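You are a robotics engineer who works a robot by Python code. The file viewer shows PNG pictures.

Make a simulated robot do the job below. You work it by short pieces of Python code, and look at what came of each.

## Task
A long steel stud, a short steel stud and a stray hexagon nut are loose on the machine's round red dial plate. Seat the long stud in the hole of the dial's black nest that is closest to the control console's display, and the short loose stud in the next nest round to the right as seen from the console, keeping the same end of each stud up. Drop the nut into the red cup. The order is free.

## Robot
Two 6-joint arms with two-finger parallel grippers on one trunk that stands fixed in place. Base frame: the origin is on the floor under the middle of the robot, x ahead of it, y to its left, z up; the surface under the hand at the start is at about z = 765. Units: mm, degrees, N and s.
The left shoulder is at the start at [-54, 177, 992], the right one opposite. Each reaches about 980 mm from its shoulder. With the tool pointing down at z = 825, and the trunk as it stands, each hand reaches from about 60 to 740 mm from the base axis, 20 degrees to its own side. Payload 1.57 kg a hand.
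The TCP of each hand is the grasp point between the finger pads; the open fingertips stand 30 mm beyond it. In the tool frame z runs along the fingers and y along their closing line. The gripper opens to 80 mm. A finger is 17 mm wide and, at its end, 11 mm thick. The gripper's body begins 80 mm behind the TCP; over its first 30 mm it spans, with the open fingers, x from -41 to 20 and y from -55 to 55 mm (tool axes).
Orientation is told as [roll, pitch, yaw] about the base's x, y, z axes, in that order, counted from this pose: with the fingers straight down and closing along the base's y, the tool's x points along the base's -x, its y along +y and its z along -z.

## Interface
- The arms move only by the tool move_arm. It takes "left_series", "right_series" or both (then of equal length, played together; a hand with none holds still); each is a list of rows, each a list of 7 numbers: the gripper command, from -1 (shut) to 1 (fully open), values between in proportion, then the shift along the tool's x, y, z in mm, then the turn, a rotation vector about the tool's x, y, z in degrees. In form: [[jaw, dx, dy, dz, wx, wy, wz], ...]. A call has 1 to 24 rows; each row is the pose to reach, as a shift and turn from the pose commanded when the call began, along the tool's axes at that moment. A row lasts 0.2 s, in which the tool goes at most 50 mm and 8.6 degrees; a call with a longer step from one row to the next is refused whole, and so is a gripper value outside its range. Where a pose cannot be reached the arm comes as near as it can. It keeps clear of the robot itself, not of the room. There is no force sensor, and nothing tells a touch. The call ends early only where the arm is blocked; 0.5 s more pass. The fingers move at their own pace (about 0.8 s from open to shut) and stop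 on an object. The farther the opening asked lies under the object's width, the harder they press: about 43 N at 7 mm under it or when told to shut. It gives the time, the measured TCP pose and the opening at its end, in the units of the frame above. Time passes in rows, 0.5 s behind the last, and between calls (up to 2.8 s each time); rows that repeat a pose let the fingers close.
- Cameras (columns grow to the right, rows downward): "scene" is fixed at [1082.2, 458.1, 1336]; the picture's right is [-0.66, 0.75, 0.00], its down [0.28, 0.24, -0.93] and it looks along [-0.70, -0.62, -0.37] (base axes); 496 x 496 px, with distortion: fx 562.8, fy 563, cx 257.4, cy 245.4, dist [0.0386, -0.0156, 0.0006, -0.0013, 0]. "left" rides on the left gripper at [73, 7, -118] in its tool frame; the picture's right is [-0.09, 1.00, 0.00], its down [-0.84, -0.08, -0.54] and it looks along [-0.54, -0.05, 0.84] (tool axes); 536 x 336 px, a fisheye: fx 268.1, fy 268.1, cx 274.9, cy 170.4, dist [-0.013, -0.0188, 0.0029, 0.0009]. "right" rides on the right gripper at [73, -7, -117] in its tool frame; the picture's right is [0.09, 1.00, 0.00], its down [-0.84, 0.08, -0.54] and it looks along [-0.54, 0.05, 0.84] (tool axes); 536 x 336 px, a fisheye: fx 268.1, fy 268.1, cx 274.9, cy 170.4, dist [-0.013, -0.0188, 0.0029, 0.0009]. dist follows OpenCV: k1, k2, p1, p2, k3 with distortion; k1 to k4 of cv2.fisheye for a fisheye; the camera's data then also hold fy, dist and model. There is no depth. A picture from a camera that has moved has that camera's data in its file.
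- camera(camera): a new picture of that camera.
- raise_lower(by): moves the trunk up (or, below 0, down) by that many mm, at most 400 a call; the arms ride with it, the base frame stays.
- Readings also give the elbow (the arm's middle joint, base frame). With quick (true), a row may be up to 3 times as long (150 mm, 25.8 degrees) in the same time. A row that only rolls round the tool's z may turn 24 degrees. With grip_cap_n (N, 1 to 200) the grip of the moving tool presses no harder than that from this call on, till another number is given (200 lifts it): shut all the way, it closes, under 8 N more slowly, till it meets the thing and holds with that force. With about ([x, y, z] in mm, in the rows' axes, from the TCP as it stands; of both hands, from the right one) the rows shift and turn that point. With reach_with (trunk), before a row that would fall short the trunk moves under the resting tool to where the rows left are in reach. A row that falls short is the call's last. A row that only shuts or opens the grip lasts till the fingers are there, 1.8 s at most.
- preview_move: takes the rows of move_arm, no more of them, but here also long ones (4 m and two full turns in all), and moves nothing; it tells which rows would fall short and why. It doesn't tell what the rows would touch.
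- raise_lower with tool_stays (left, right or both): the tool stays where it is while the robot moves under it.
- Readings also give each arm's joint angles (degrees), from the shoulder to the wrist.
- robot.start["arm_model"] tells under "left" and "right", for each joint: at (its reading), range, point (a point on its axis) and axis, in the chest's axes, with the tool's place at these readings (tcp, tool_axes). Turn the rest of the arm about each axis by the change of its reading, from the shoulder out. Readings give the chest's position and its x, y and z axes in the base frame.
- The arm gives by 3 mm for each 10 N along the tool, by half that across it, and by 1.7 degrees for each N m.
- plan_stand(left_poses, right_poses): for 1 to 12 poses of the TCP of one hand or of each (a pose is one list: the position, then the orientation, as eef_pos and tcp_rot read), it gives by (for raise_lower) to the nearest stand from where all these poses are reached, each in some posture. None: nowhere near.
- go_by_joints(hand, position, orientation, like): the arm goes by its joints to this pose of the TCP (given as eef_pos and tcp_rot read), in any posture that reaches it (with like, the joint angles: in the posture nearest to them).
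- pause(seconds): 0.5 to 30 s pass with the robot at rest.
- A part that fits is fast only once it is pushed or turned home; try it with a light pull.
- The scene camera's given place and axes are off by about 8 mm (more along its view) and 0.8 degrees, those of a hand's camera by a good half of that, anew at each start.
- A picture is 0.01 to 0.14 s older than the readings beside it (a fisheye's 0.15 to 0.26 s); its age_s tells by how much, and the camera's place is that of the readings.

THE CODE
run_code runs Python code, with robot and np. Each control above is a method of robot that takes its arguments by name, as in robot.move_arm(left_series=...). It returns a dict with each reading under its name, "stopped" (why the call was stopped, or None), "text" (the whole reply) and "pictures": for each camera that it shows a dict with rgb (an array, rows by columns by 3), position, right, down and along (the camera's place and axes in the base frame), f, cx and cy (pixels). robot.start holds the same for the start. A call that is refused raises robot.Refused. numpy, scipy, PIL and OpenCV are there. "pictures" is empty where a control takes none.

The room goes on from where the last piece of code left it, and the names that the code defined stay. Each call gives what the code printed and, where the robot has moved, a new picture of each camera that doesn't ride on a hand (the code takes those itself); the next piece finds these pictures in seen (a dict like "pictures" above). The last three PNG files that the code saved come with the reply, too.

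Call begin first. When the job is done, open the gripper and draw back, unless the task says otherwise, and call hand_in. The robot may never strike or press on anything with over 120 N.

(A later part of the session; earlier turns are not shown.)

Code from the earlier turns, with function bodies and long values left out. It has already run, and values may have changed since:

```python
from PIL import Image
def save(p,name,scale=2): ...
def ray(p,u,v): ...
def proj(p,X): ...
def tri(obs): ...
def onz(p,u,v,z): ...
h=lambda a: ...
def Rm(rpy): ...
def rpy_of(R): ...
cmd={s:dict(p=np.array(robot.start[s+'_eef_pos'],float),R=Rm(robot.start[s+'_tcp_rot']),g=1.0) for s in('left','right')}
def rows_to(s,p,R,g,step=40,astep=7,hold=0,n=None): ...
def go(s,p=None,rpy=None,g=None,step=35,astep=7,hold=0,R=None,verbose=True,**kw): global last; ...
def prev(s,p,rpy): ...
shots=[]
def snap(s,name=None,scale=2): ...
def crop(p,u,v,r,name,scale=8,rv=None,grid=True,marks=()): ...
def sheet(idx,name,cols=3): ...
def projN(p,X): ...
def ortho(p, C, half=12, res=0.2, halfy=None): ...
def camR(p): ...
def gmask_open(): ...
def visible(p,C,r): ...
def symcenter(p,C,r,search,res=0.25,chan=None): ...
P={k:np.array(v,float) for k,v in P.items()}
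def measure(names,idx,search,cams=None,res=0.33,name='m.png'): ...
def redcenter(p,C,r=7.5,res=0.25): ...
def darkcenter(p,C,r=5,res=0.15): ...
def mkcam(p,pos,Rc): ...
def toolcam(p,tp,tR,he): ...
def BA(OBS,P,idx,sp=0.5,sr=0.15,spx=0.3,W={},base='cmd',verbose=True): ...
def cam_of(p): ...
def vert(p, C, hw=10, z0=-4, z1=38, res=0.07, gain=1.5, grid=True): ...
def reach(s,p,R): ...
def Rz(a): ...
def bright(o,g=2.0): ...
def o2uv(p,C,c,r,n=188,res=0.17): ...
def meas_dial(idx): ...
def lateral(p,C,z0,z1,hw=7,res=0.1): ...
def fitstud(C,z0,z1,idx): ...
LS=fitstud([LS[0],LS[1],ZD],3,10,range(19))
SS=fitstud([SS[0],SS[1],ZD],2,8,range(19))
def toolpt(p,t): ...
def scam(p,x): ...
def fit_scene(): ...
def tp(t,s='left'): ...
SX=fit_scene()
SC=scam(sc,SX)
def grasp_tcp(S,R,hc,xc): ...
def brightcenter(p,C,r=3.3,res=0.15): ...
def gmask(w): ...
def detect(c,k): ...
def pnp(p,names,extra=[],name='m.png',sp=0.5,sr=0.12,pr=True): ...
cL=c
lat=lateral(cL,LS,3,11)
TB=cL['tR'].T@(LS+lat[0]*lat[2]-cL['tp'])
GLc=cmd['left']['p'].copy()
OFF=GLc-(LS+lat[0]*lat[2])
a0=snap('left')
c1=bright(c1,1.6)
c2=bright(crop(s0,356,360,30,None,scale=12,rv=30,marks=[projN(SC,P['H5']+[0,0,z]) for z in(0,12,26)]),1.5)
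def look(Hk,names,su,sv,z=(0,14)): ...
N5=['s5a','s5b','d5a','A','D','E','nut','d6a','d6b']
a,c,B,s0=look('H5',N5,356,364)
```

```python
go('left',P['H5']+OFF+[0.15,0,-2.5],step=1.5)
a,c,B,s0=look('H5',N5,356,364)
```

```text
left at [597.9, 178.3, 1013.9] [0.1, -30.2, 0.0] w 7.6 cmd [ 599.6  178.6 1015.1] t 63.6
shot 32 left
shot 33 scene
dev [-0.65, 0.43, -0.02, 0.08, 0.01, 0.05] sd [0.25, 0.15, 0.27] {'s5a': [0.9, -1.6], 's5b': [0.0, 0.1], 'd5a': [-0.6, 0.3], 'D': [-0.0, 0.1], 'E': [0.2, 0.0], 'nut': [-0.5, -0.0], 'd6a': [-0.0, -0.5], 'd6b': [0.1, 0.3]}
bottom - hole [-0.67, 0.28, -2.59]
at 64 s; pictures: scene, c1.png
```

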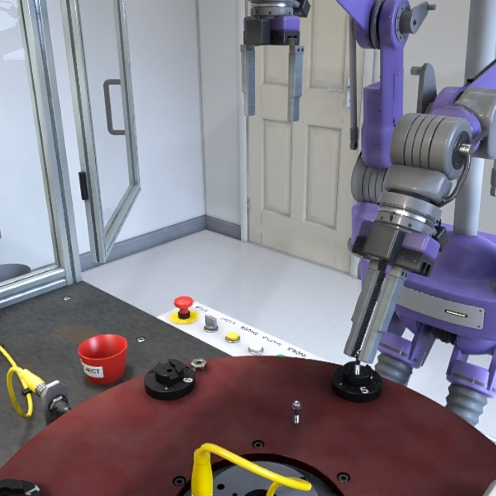

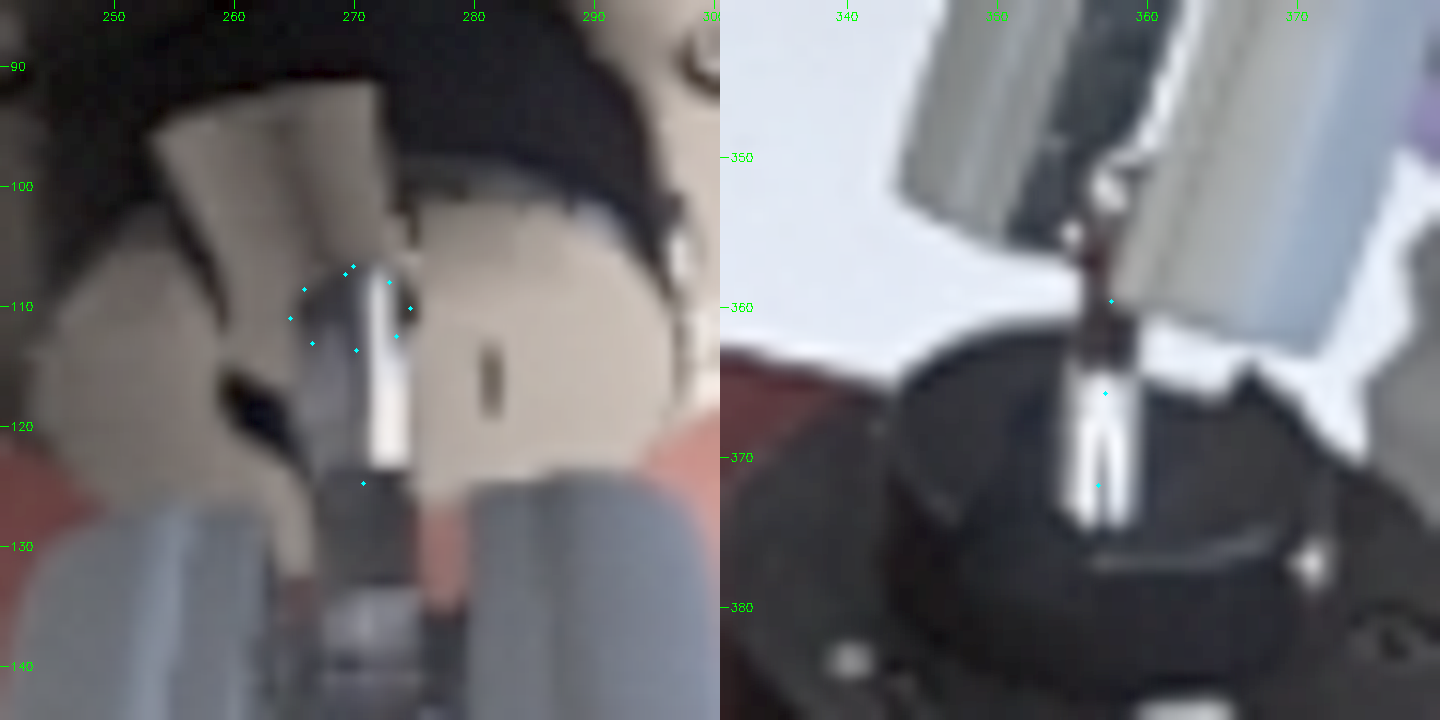

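```python
go('left',P['H5']+OFF+[0.4,-0.1,-6],step=1.5)
a,c,B,s0=look('H5',N5,356,364); k1=np.array(Image.open('c1.png'))
go('left',P['H5']+OFF+[0.4,-0.1,-9.5],step=1.5)
a,c,B,s0=look('H5',N5,356,364); Image.fromarray(k1).save('c0.png')
```

```text
left at [599.6, 177.9, 1011.1] [0.2, -30.2, 0.0] w 7.6 cmd [ 599.8  178.5 1011.6] t 65.1
shot 34 left
shot 35 scene
dev [-0.24, 0.32, -0.13, 0.07, 0.04, 0.08] sd [0.28, 0.14, 0.28] {'s5a': [0.1, 0.0], 's5b': [0.2, -0.4], 'd5a': [-0.4, 0.4], 'D': [0.3, -0.0], 'nut': [-0.2, -0.1]}
bottom - hole [-0.03, 0.07, -6.2]
left at [599.2, 179.5, 1007.4] [0.1, -30.2, 0.0] w 7.6 cmd [ 599.8  178.5 1008.1] t 66.5
shot 36 left
shot 37 scene
dev [-0.05, 0.24, -0.08, 0.17, 0.0, 0.06] sd [0.26, 0.13, 0.27] {'s5a': [-0.8, -1.5], 's5b': [0.3, 0.1], 'd5a': [0.1, 0.4], 'D': [0.2, 0.2], 'E': [0.4, 0.1], 'nut': [-0.6, 0.3], 'd6a': [0.0, -0.2], 'd6b': [-0.0, -0.1]}
bottom - hole [0.19, 0.07, -9.64]
at 67 s; pictures: scene, c1.png, c0.png
```

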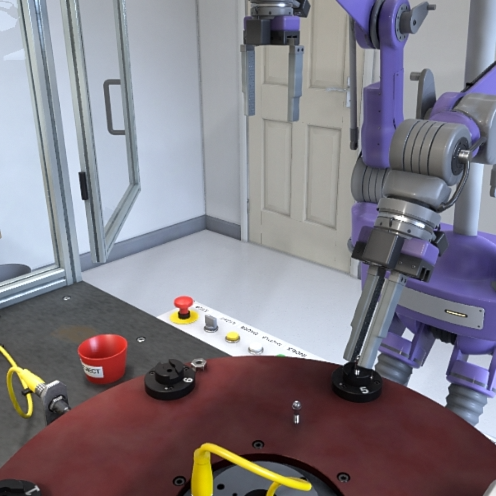

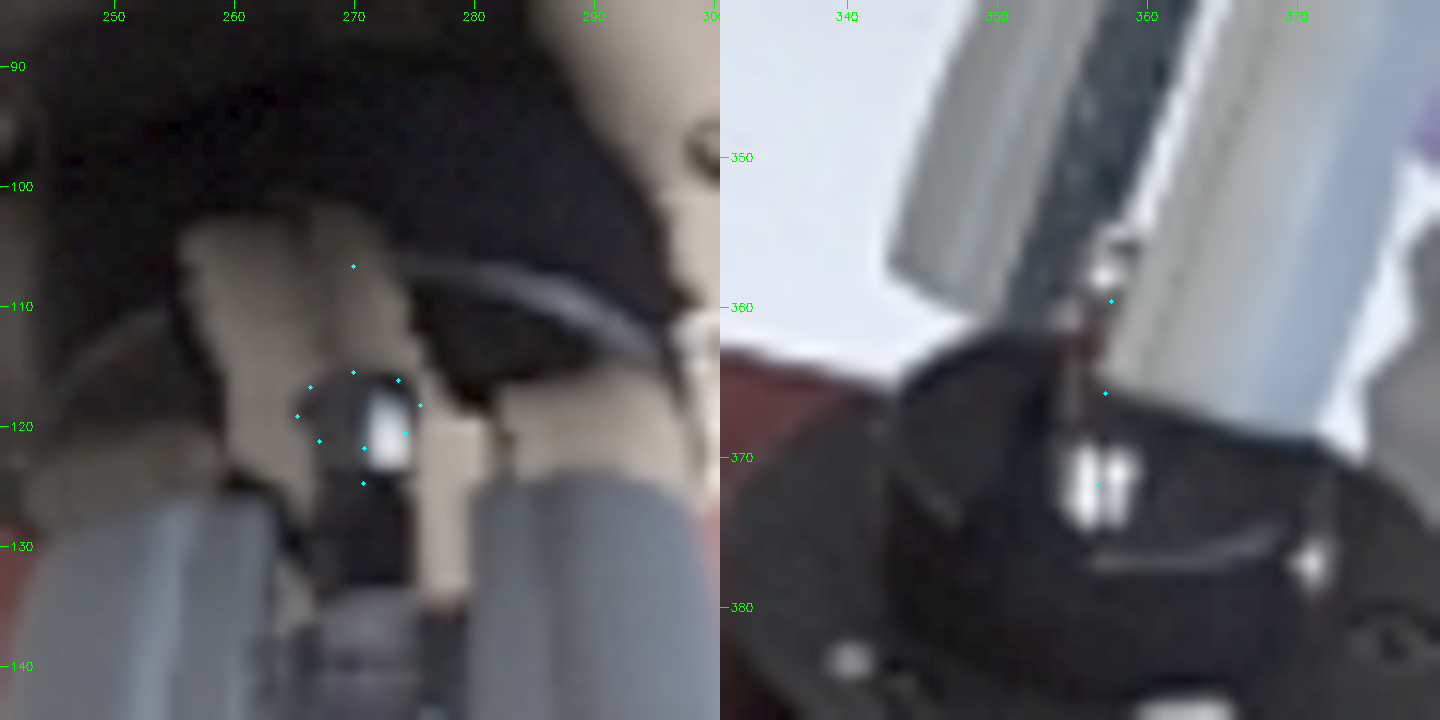

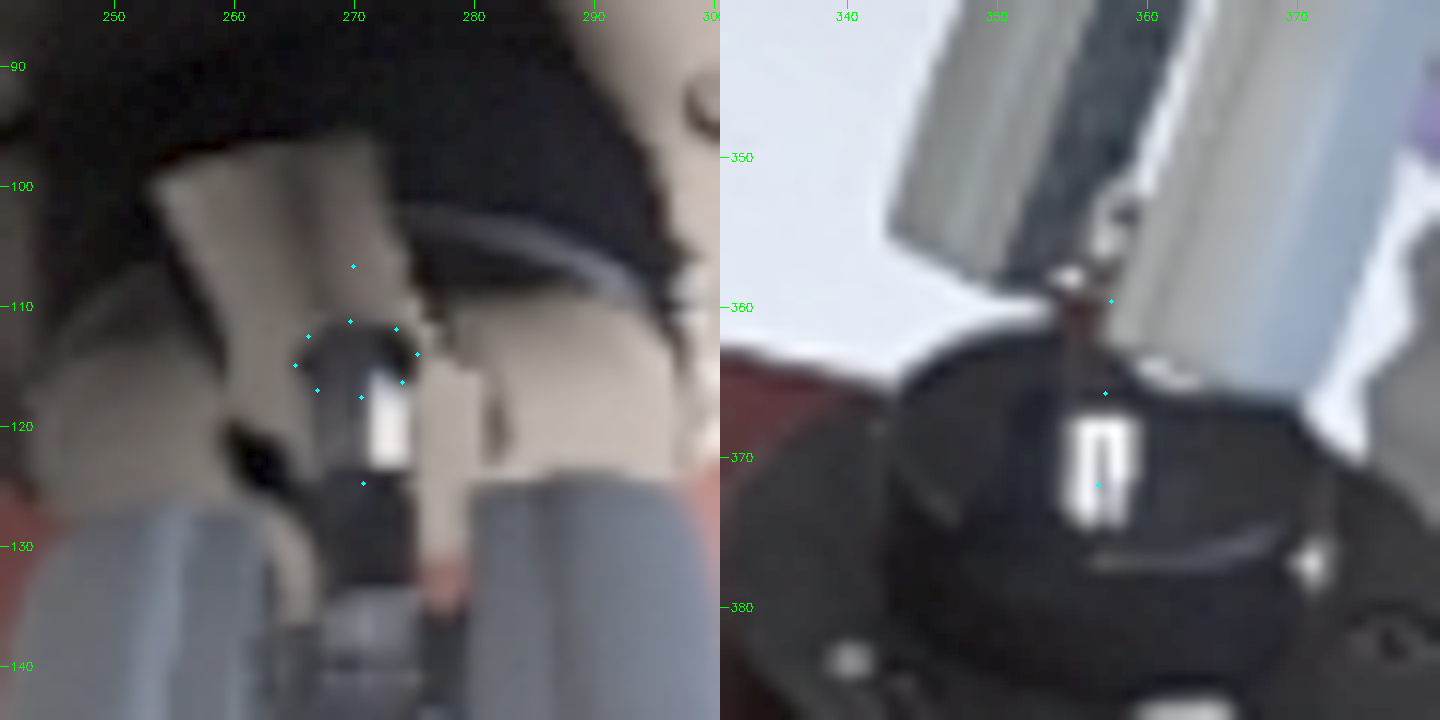

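```python
go('left',P['H5']+OFF+[0.3,-0.1,-10.5],step=1.5)
go('left',g=16/40-1,hold=3)
a,c,B,s0=look('H5',N5,356,364); k1=np.array(Image.open('c1.png')); Image.fromarray(k1).save('c0.png')
go('left',cmd['left']['p']+[0,0,35],step=7)
robot.pause(seconds=0.5); a=snap('left'); s0=snap('scene'); c=pnp(a,N5,name=None)
Image.fromarray(np.hstack([vert(c,P['H5'],hw=18,z0=-12,z1=28,res=0.06),vert(scam(s0,SX),P['H5'],hw=18,z0=-12,z1=28,res=0.06)])).save('v1.png')
```

```text
left at [599.8, 177.5, 1006.4] [0.1, -30.2, 0.0] w 7.6 cmd [ 599.7  178.5 1007.1] t 67.4
left at [599.8, 177.5, 1006.3] [0.1, -30.2, 0.0] w 15.6 cmd [ 599.7  178.5 1007.1] t 68.6
shot 38 left
shot 39 scene
dev [0.02, 0.57, -0.03, -0.01, -0.05, 0.07] sd [0.29, 0.16, 0.29] {'s5a': [-0.5, -1.6], 's5b': [-0.1, -0.1], 'd5a': [2.1, 0.8], 'E': [0.3, 0.2], 'nut': [-0.0, 0.2], 'd6b': [0.0, -0.0]}
bottom - hole [0.2, 0.24, -10.58]
left at [599.7, 179.6, 1043.6] [0.1, -30.2, 0.0] w 15.6 cmd [ 599.7  178.5 1042.1] t 70.5
shot 40 left
shot 41 scene
dev [-0.07, 0.61, 0.08, 0.12, -0.04, 0.09] sd [0.21, 0.17, 0.29] {'s5a': [-0.2, 0.1], 's5b': [-0.1, -0.1], 'd5a': [0.4, -0.0], 'D': [0.0, 0.1], 'E': [0.2, -0.0], 'nut': [-0.6, 0.1], 'd6a': [0.0, -0.3], 'd6b': [0.3, 0.3]}
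at 71 s; pictures: scene, c1.png, c0.png, v1.png
```

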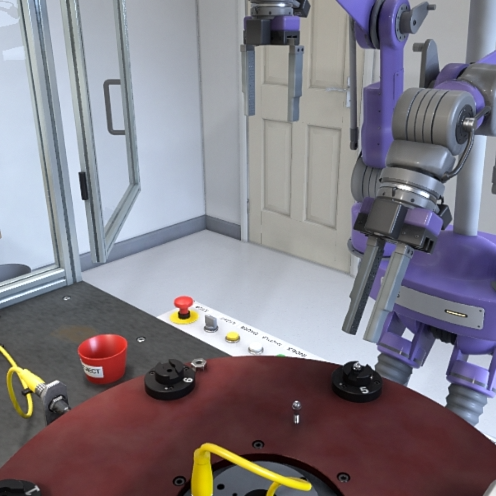

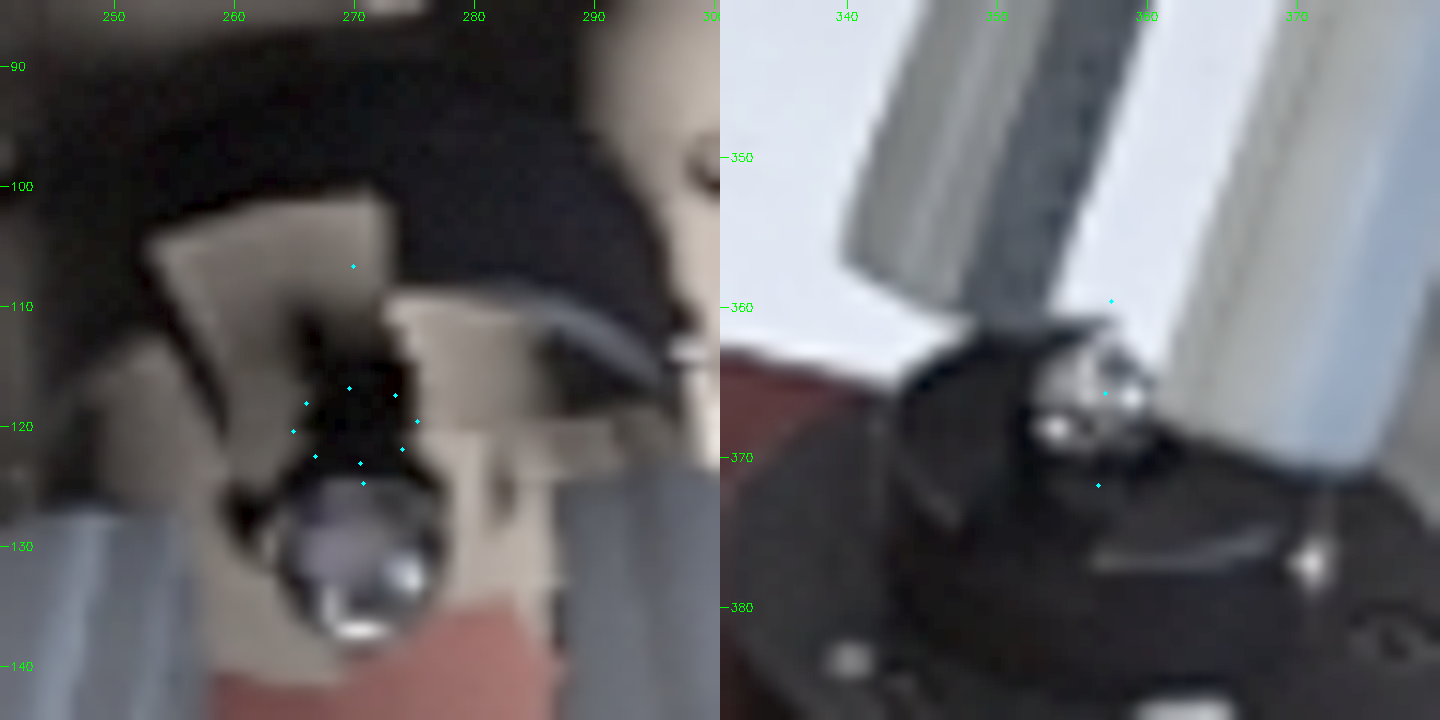

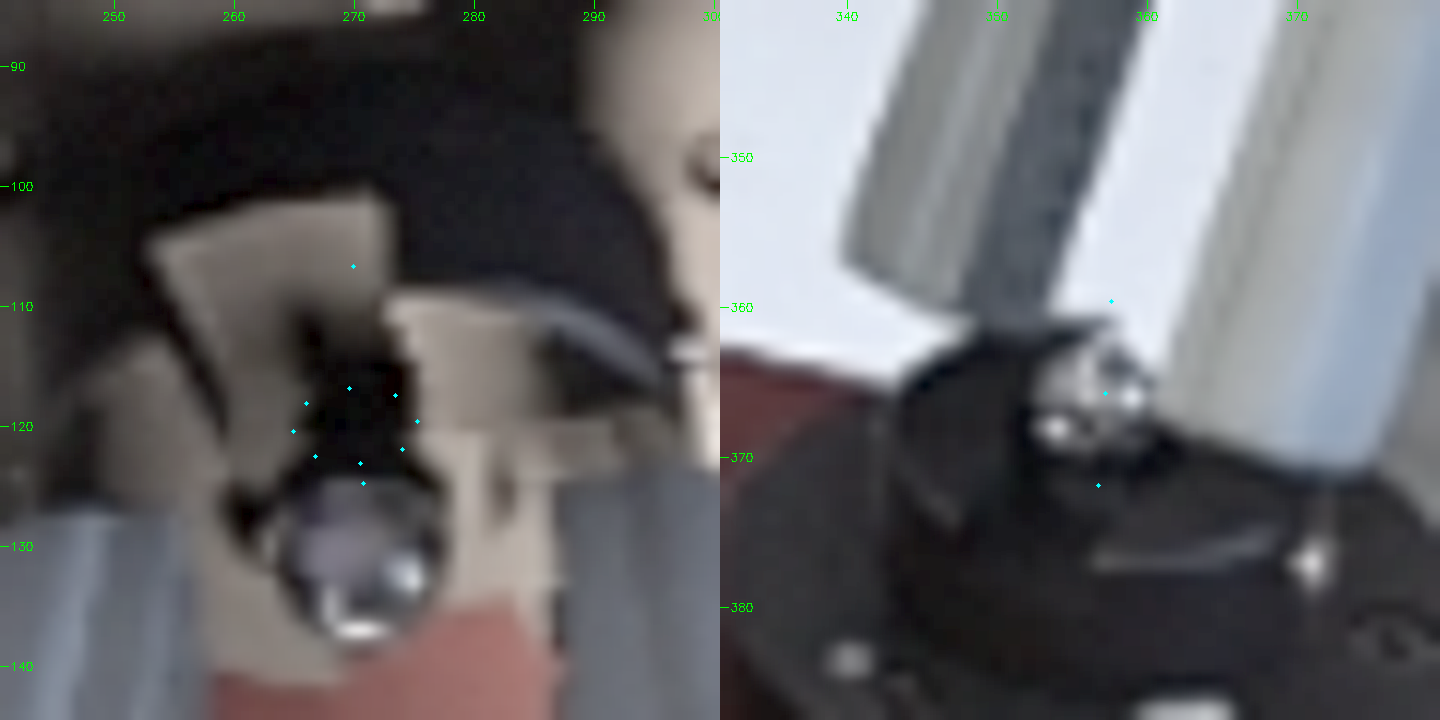

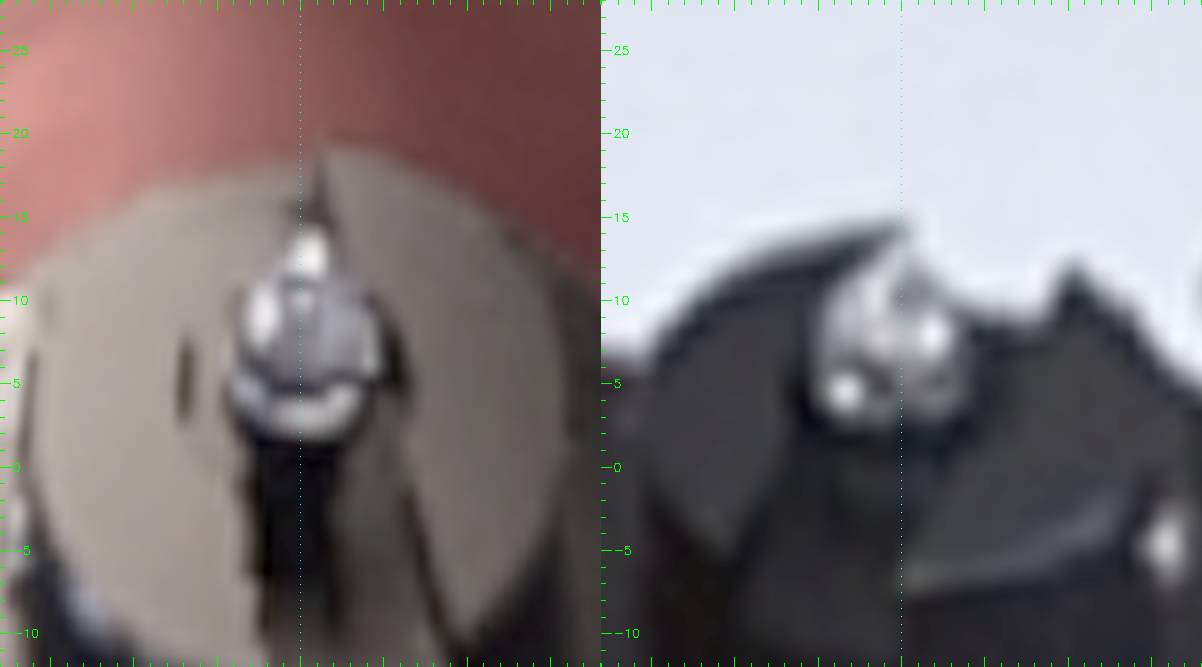

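```python
RS=Rm([0,-30,-19])
GS=grasp_tcp(SS,RS,14.3,4.5); print(GS)
go('left',cmd['left']['p']+[0,0,10],g=24/40-1,hold=1)
go('left',GS+[0,0,50],R=RS,step=25)
go('left',GS+[0,0,20],step=10); robot.pause(seconds=0.5)
NS=['A','B','D','E','nut','d6a','d6b','s6a']
a=snap('left','l1.png'); c=pnp(a,NS); print('lateral',lateral(c,SS,2,8)[:2])
print('stud axis in tool',c['tR'].T@(SS+[0,0,21.5]-c['tp']))
crop(a,272,120,50,'c1.png',scale=8,rv=45,marks=[projN(c,SS+[0,0,z]) for z in(0,10,21.5)]+[toolpt(a,[x,y,30]) for x in(-8.5,8.5) for y in(-13,0,13)])
```

```text
[693.2 168.6 992.3]
left at [597.7, 179.6, 1051.2] [0.1, -30.2, 0.0] w 24.0 cmd [ 599.7  178.5 1052.1] t 71.6
left at [692.4, 168.4, 1042.3] [-0.1, -29.6, -19.0] w 24.0 cmd [ 693.2  168.6 1042.3] t 72.8
left at [692.4, 167.8, 1011.0] [-0.1, -29.9, -19.1] w 24.0 cmd [ 693.2  168.6 1012.3] t 74.0
shot 42 left
dev [0.27, 0.15, -0.44, 0.08, 0.02, 0.05] sd [0.25, 0.24, 0.23] {'D': [-0.1, 0.0], 'E': [-0.0, -0.0], 'nut': [-0.5, 0.2], 'd6a': [0.1, -0.3], 'd6b': [0.2, 0.0]}
lateral (np.float64(-0.22909420293971772), np.float64(6.08830592271655))
stud axis in tool [10.8 -0.3 40.6]
at 75 s; pictures: scene, l1.png, m.png, c1.png
```

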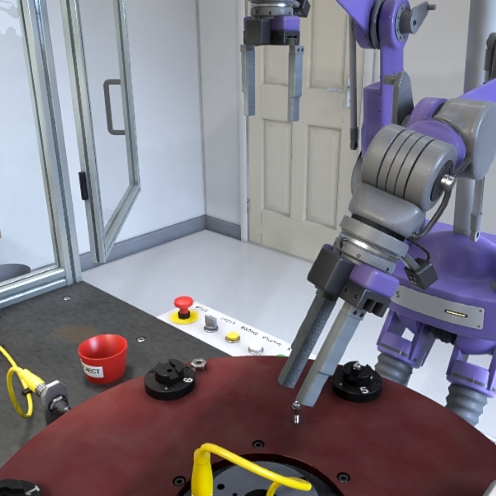

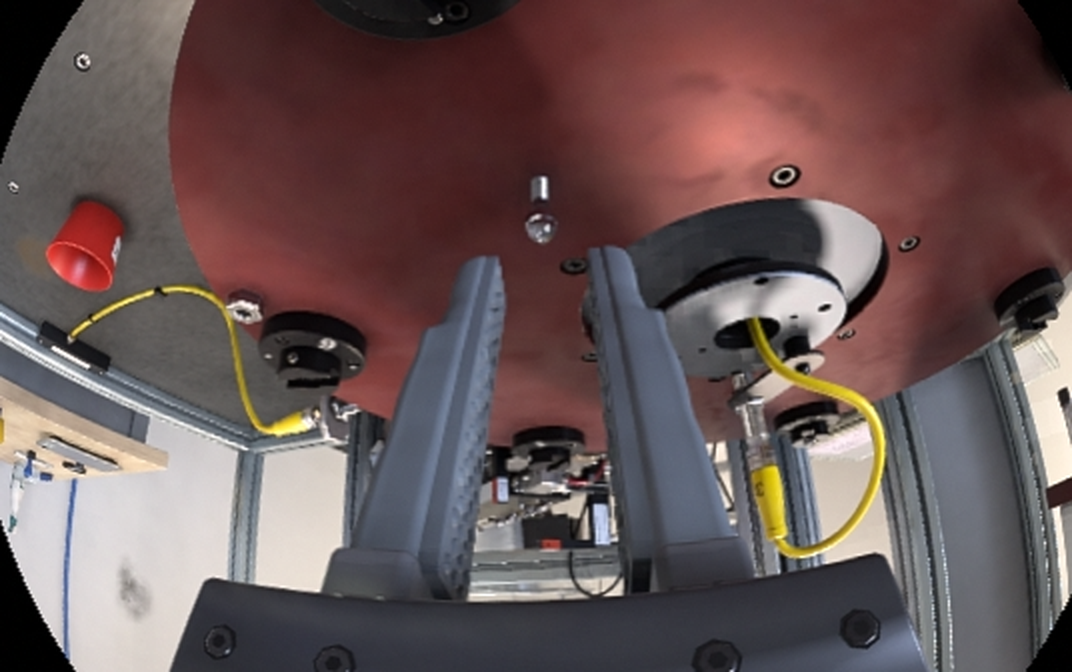

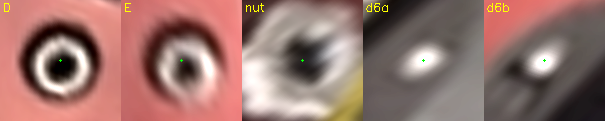

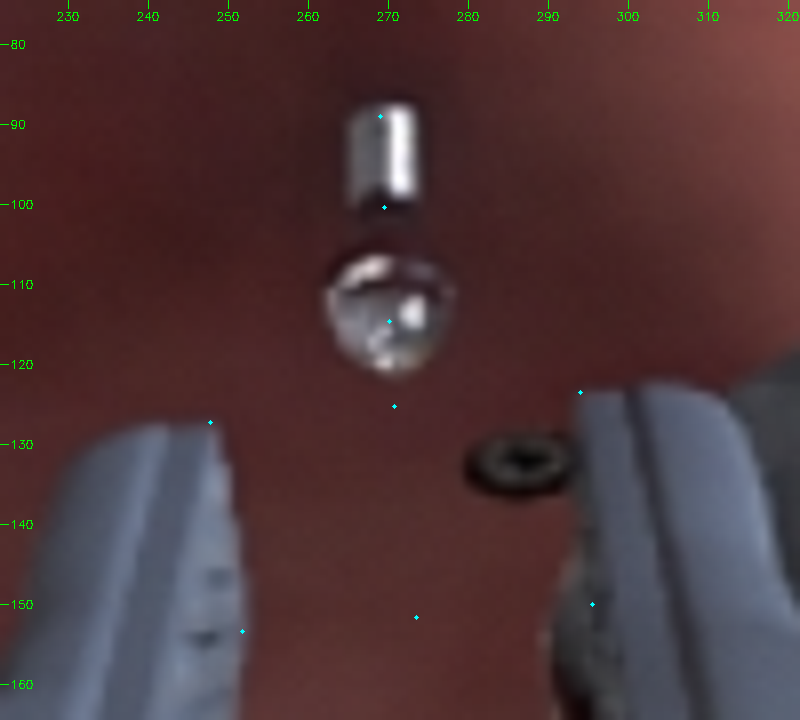

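```python
go('left',GS+[0,0,6],step=7)
go('left',GS+[0,0,0.2],step=3); robot.pause(seconds=0.5)
a=snap('left'); c=pnp(a,NS,name=None); lat=lateral(c,SS,2,8); print('lateral',lat[:2])
print('stud axis in tool',(c['tR'].T@(SS+lat[0]*lat[2]+[0,0,21.5]-c['tp'])).round(2).tolist())
s0=snap('scene')
c1=bright(crop(a,272,135,40,None,scale=8,rv=45,marks=[projN(c,SS+[0,0,z]) for z in(0,10,21.5)]+[toolpt(a,[x,y,30]) for x in(-8.5,8.5) for y in(-13,0,13)]),1.4)
c2=crop(s0,296,405,30,None,scale=12,rv=30)
Image.fromarray(np.hstack([c1,c2])).save('c1.png')
```

```text
left at [692.9, 168.6, 998.2] [-0.1, -29.9, -19.1] w 24.0 cmd [693.2 168.6 998.3] t 75.5
left at [692.6, 167.8, 992.2] [-0.1, -29.9, -19.1] w 24.0 cmd [693.2 168.6 992.5] t 76.3
shot 43 left
dev [0.39, -0.06, -0.46, 0.05, 0.03, 0.02] sd [0.28, 0.22, 0.22] {'D': [-0.1, 0.1], 'E': [-0.1, -0.1], 'nut': [-0.3, -0.1], 'd6b': [0.3, -0.1]}
lateral (np.float64(0.04479718284807484), np.float64(6.437647784964193))
stud axis in tool [1.09, -0.13, 23.34]
shot 44 scene
at 77 s; pictures: scene, c1.png
```

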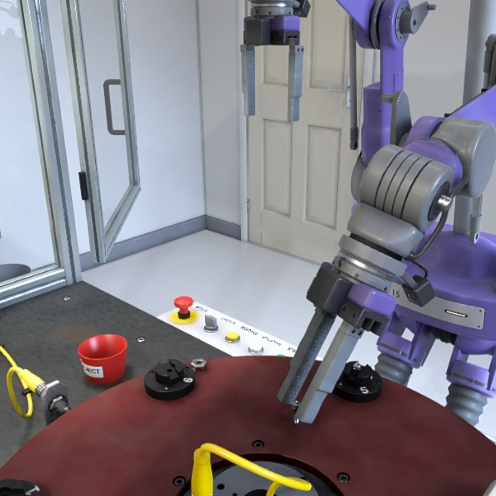

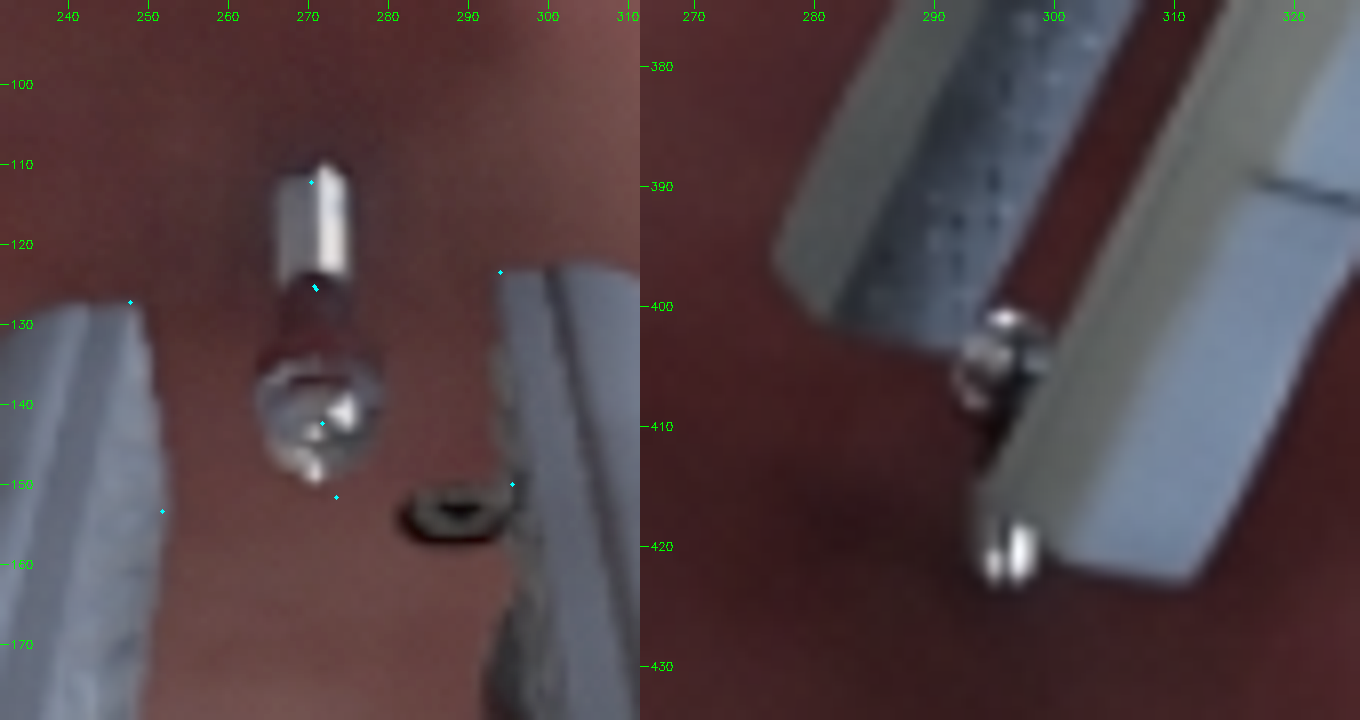

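```python
a_open=a; c_open=c
go('left',g=-1,hold=3,grip_cap_n=15); robot.pause(seconds=0.5)
a=snap('left'); c=pnp(a,NS,name=None); lat=lateral(c,SS,2,8); print('lateral',lat[:2])
s0=snap('scene')
c1=bright(crop(a,272,135,40,None,scale=8,rv=45,marks=[projN(c,SS+[0,0,z]) for z in(0,10,21.5)]),1.4)
c2=crop(s0,296,405,30,None,scale=12,rv=30)
Image.fromarray(np.hstack([c1,c2])).save('c1.png')
```

```text
left at [692.6, 167.8, 992.2] [-0.1, -29.9, -19.1] w 7.5 cmd [693.2 168.6 992.5] t 79.0
shot 45 left
dev [0.4, -0.08, -0.46, 0.06, 0.03, 0.01] sd [0.28, 0.22, 0.23] {'D': [-0.1, 0.1], 'E': [-0.1, -0.1], 'nut': [-0.3, -0.1], 'd6b': [0.3, -0.1]}
lateral (np.float64(-0.07016578974000603), np.float64(6.27647900484843))
shot 46 scene
at 80 s; pictures: scene, c1.png
```

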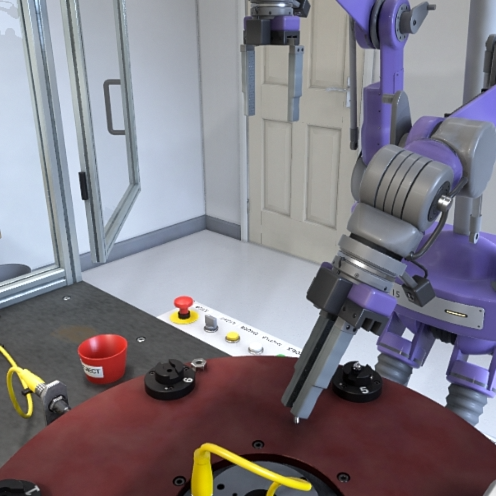

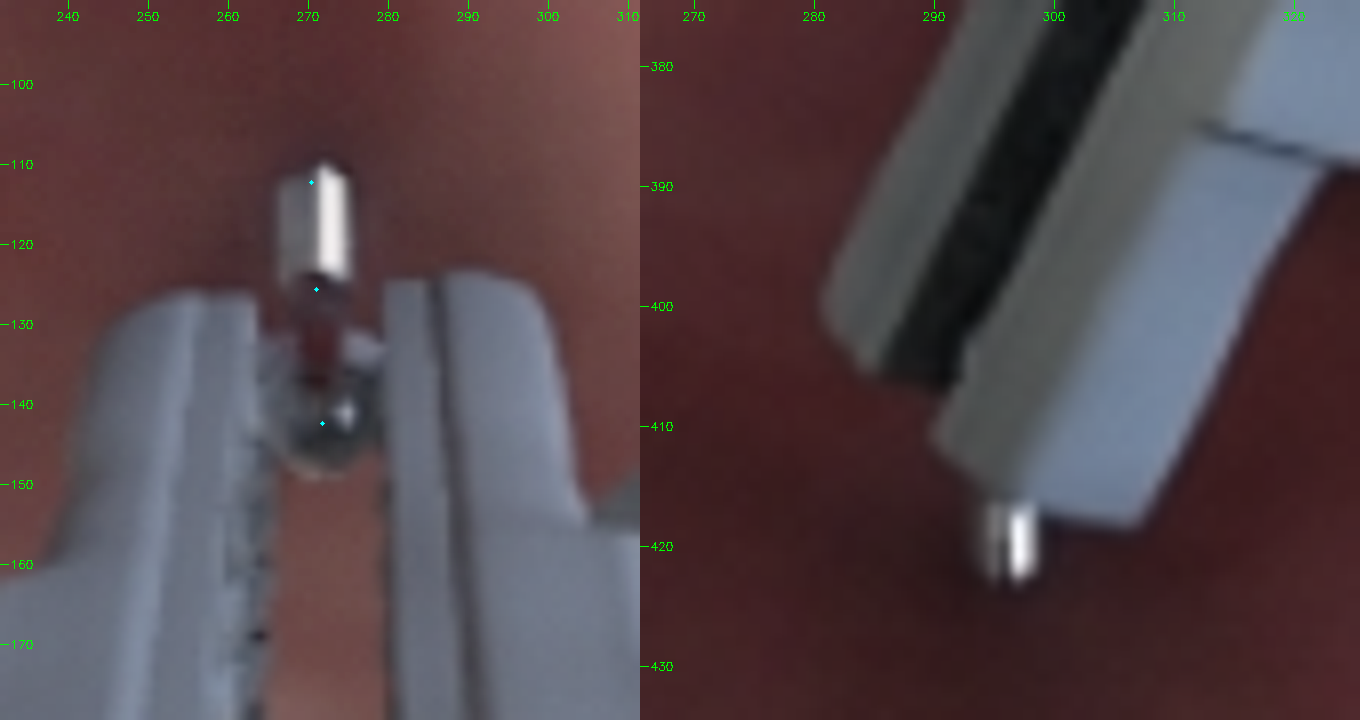

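```python
cS=c; SB0=SS+lat[0]*lat[2]
TB=cS['tR'].T@(SB0-cS['tp']); print('stud bottom in tool',TB.round(2).tolist())
GSc=cmd['left']['p'].copy(); OFF=GSc-SB0
go('left',GSc+[0,0,10],step=5); go('left',GSc+[0,0,42],step=15)
go('left',P['H6']+OFF+[0,0,22],step=20)
go('left',P['H6']+OFF+[0,0,12],step=5)
N6=['s6a','s6b','s6c','d6a','d6b','A','B','D','nut']
robot.pause(seconds=0.5)
a=snap('left','l1.png'); s0=snap('scene')
c=pnp(a,N6)
B=c['tp']+c['tR']@TB; print('bottom - hole',(B-P['H6']).round(2).tolist())
ring=[projN(c,P['H6']+[3.05*np.cos(t),3.05*np.sin(t),0]) for t in np.arange(8)*np.pi/4]
c1=bright(crop(a,272,105,40,None,scale=9,rv=40,marks=[projN(c,B+[0,0,z]) for z in(0,10)]+ring),1.6)
c2=bright(crop(s0,169,360,24,None,scale=15,rv=24,marks=[projN(SC,P['H6']+[0,0,z]) for z in(0,12,20)]),1.5)
Image.fromarray(np.hstack([c1,c2])).save('c1.png')
```

```text
stud bottom in tool [11.82, -0.02, 41.97]
left at [693.0, 168.0, 1002.0] [-0.1, -29.8, -19.1] w 7.5 cmd [ 693.2  168.6 1002.5] t 80.2
left at [692.2, 169.2, 1034.7] [-0.1, -29.8, -19.1] w 7.5 cmd [ 693.2  168.6 1034.5] t 81.3
left at [737.9, 22.2, 1035.0] [-0.1, -29.8, -19.1] w 7.5 cmd [ 738.7   22.4 1034.3] t 83.4
left at [737.1, 22.3, 1024.3] [-0.1, -29.9, -19.1] w 7.5 cmd [ 738.7   22.4 1024.3] t 84.2
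shot 47 left
shot 48 scene
dev [0.03, 0.22, -0.31, 0.01, 0.03, -0.1] sd [0.21, 0.17, 0.21] {'s6a': [0.2, 0.8], 's6b': [0.2, -0.0], 's6c': [-2.5, 0.0], 'd6a': [0.0, -0.3], 'd6b': [-0.0, -0.1], 'A': [0.0, -0.0], 'B': [-0.2, 0.0], 'nut': [0.1, -0.0]}
bottom - hole [-0.37, 0.24, 12.16]
at 85 s; pictures: scene, l1.png, m.png, c1.png
```

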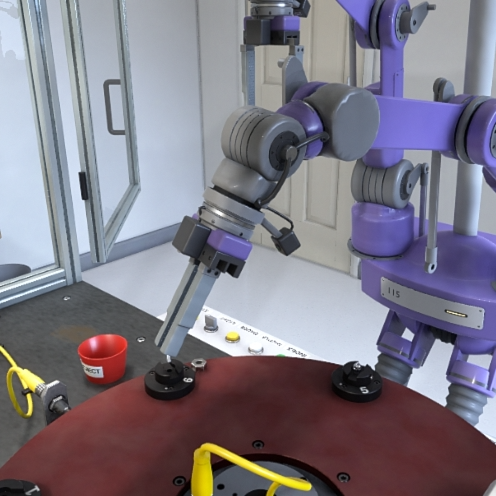

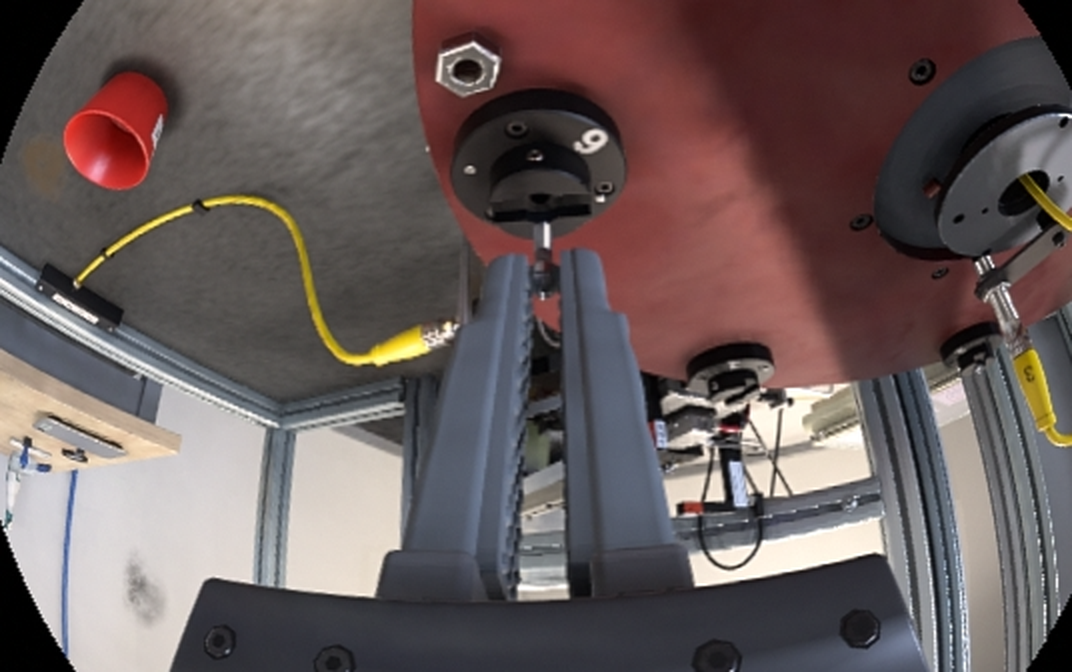

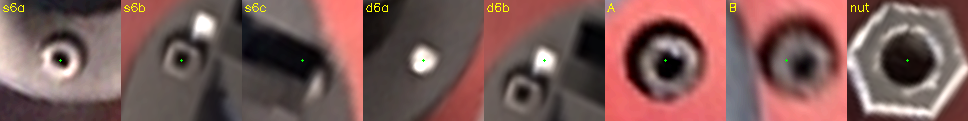

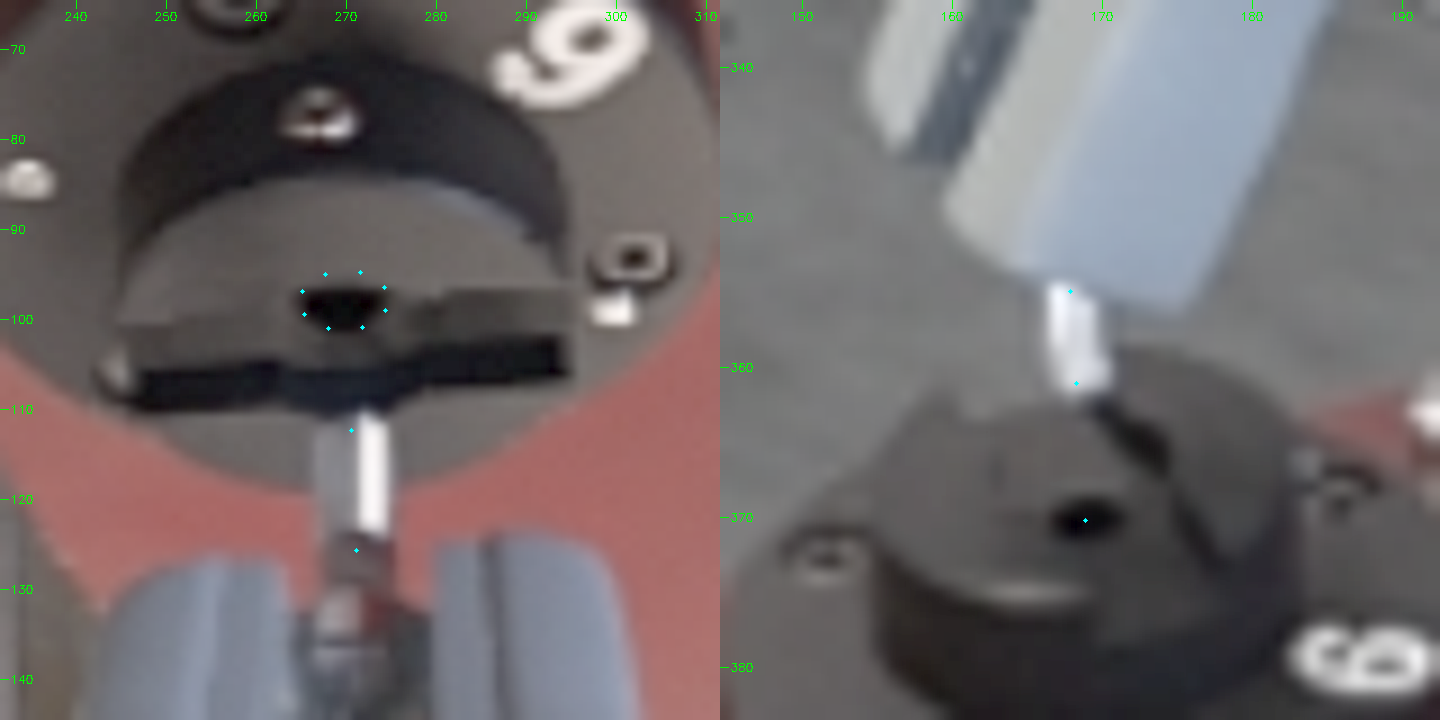

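```python
N6=['s6a','s6b','d6a','d6b','A','B','D','nut']
go('left',P['H6']+OFF+[0.3,-0.2,2.5],step=3)
a,c,B,s0=look('H6',N6,169,362,z=(0,10))
```

```text
left at [738.1, 22.0, 1014.7] [-0.1, -29.9, -19.1] w 7.5 cmd [ 739.    22.2 1014.8] t 85.8
shot 49 left
shot 50 scene
dev [0.56, -0.15, -0.25, -0.02, 0.03, -0.06] sd [0.21, 0.15, 0.21] {'s6a': [0.1, 1.0], 's6b': [0.1, -0.3], 'd6a': [-0.1, -0.1], 'd6b': [-0.1, -0.1], 'A': [-0.0, 0.0], 'B': [-0.3, 0.1], 'nut': [-0.1, 0.0]}
bottom - hole [0.46, -0.34, 2.71]
at 86 s; pictures: scene, c1.png
```

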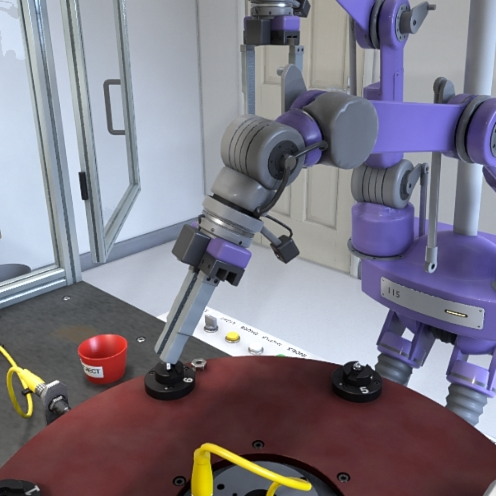

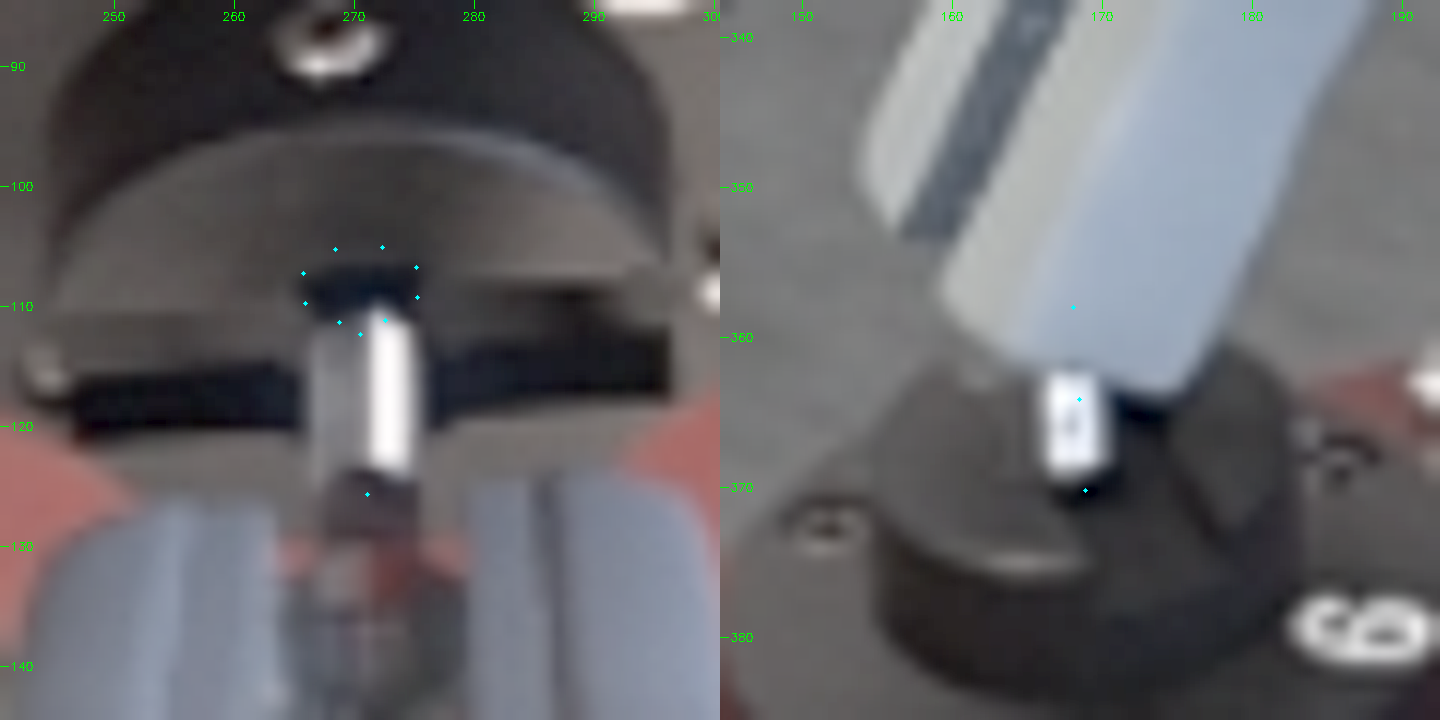

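```python
go('left',P['H6']+OFF+[-0.1,0.1,0.9],step=1)
a,c,B,s0=look('H6',N6,169,362,z=(0,10))
```

```text
left at [737.9, 22.5, 1013.5] [-0.1, -29.9, -19.1] w 7.5 cmd [ 738.6   22.5 1013.2] t 87.0
shot 51 left
shot 52 scene
dev [0.52, 0.29, -0.39, 0.04, 0.03, 0.0] sd [0.21, 0.15, 0.22] {'s6a': [-0.1, 1.0], 's6b': [0.1, 0.0], 'd6a': [0.2, -0.3], 'd6b': [-0.0, -0.3], 'A': [-0.0, 0.1], 'B': [-0.1, -0.0], 'nut': [-0.3, 0.0]}
bottom - hole [0.02, 0.45, 0.97]
at 88 s; pictures: scene, c1.png
```

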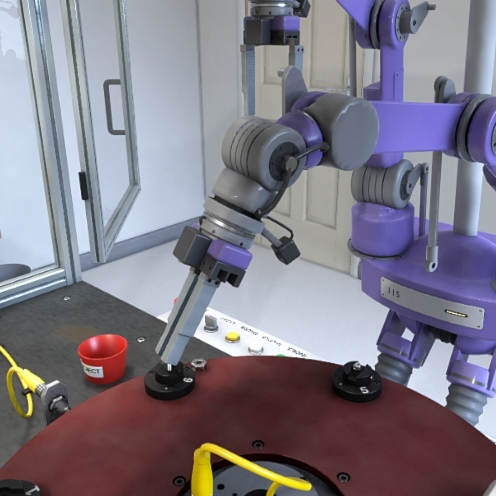

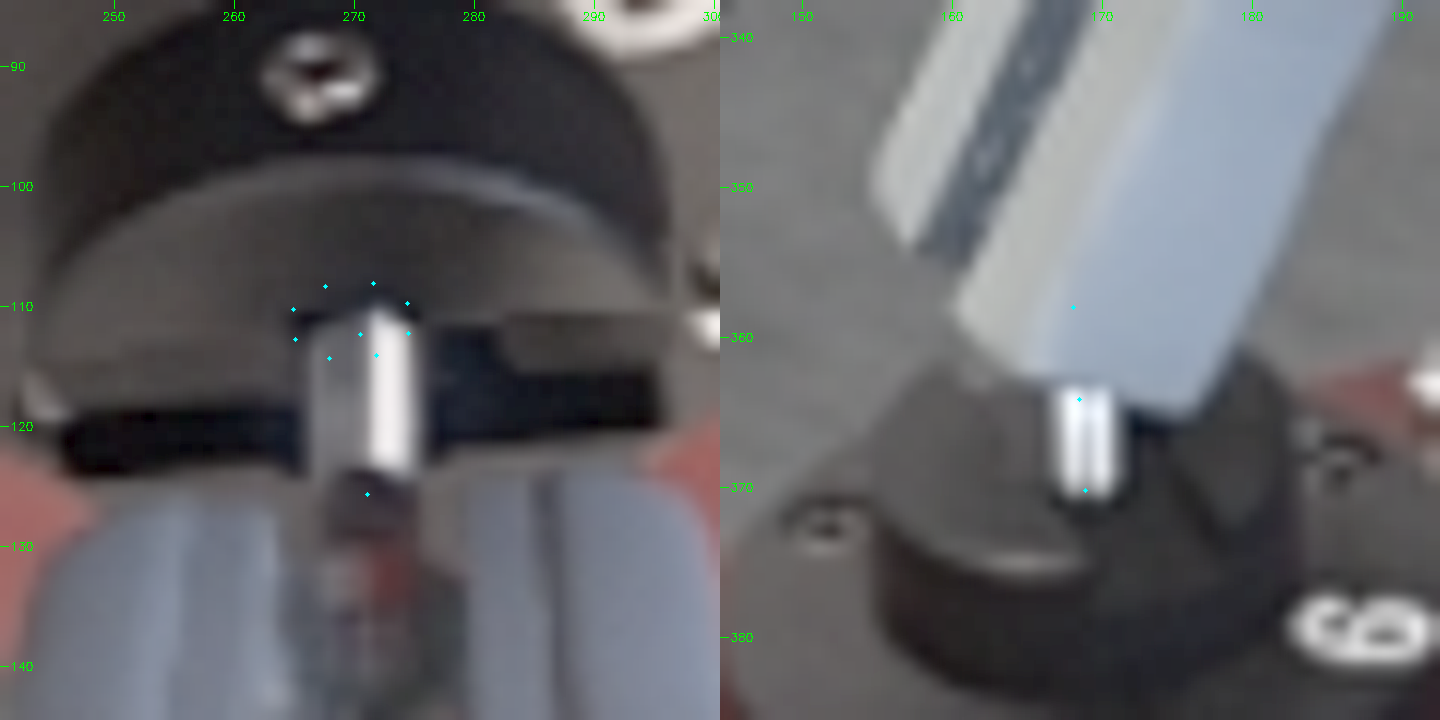

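```python
go('left',P['H6']+OFF+[-0.1,-0.2,-2.5],step=1)
a,c,B,s0=look('H6',N6,169,362,z=(0,10))
```

```text
left at [737.2, 22.5, 1009.4] [-0.1, -29.9, -19.1] w 7.5 cmd [ 738.6   22.2 1009.8] t 88.6
shot 53 left
shot 54 scene
dev [0.96, 0.06, -0.02, -0.01, 0.02, -0.05] sd [0.21, 0.15, 0.2] {'s6a': [0.1, 1.0], 's6b': [0.1, 0.0], 'd6a': [-0.1, -0.3], 'd6b': [0.0, -0.1], 'A': [-0.1, 0.0], 'B': [-0.2, -0.1], 'nut': [-0.1, -0.0]}
bottom - hole [0.47, -0.12, -2.05]
at 89 s; pictures: scene, c1.png
```

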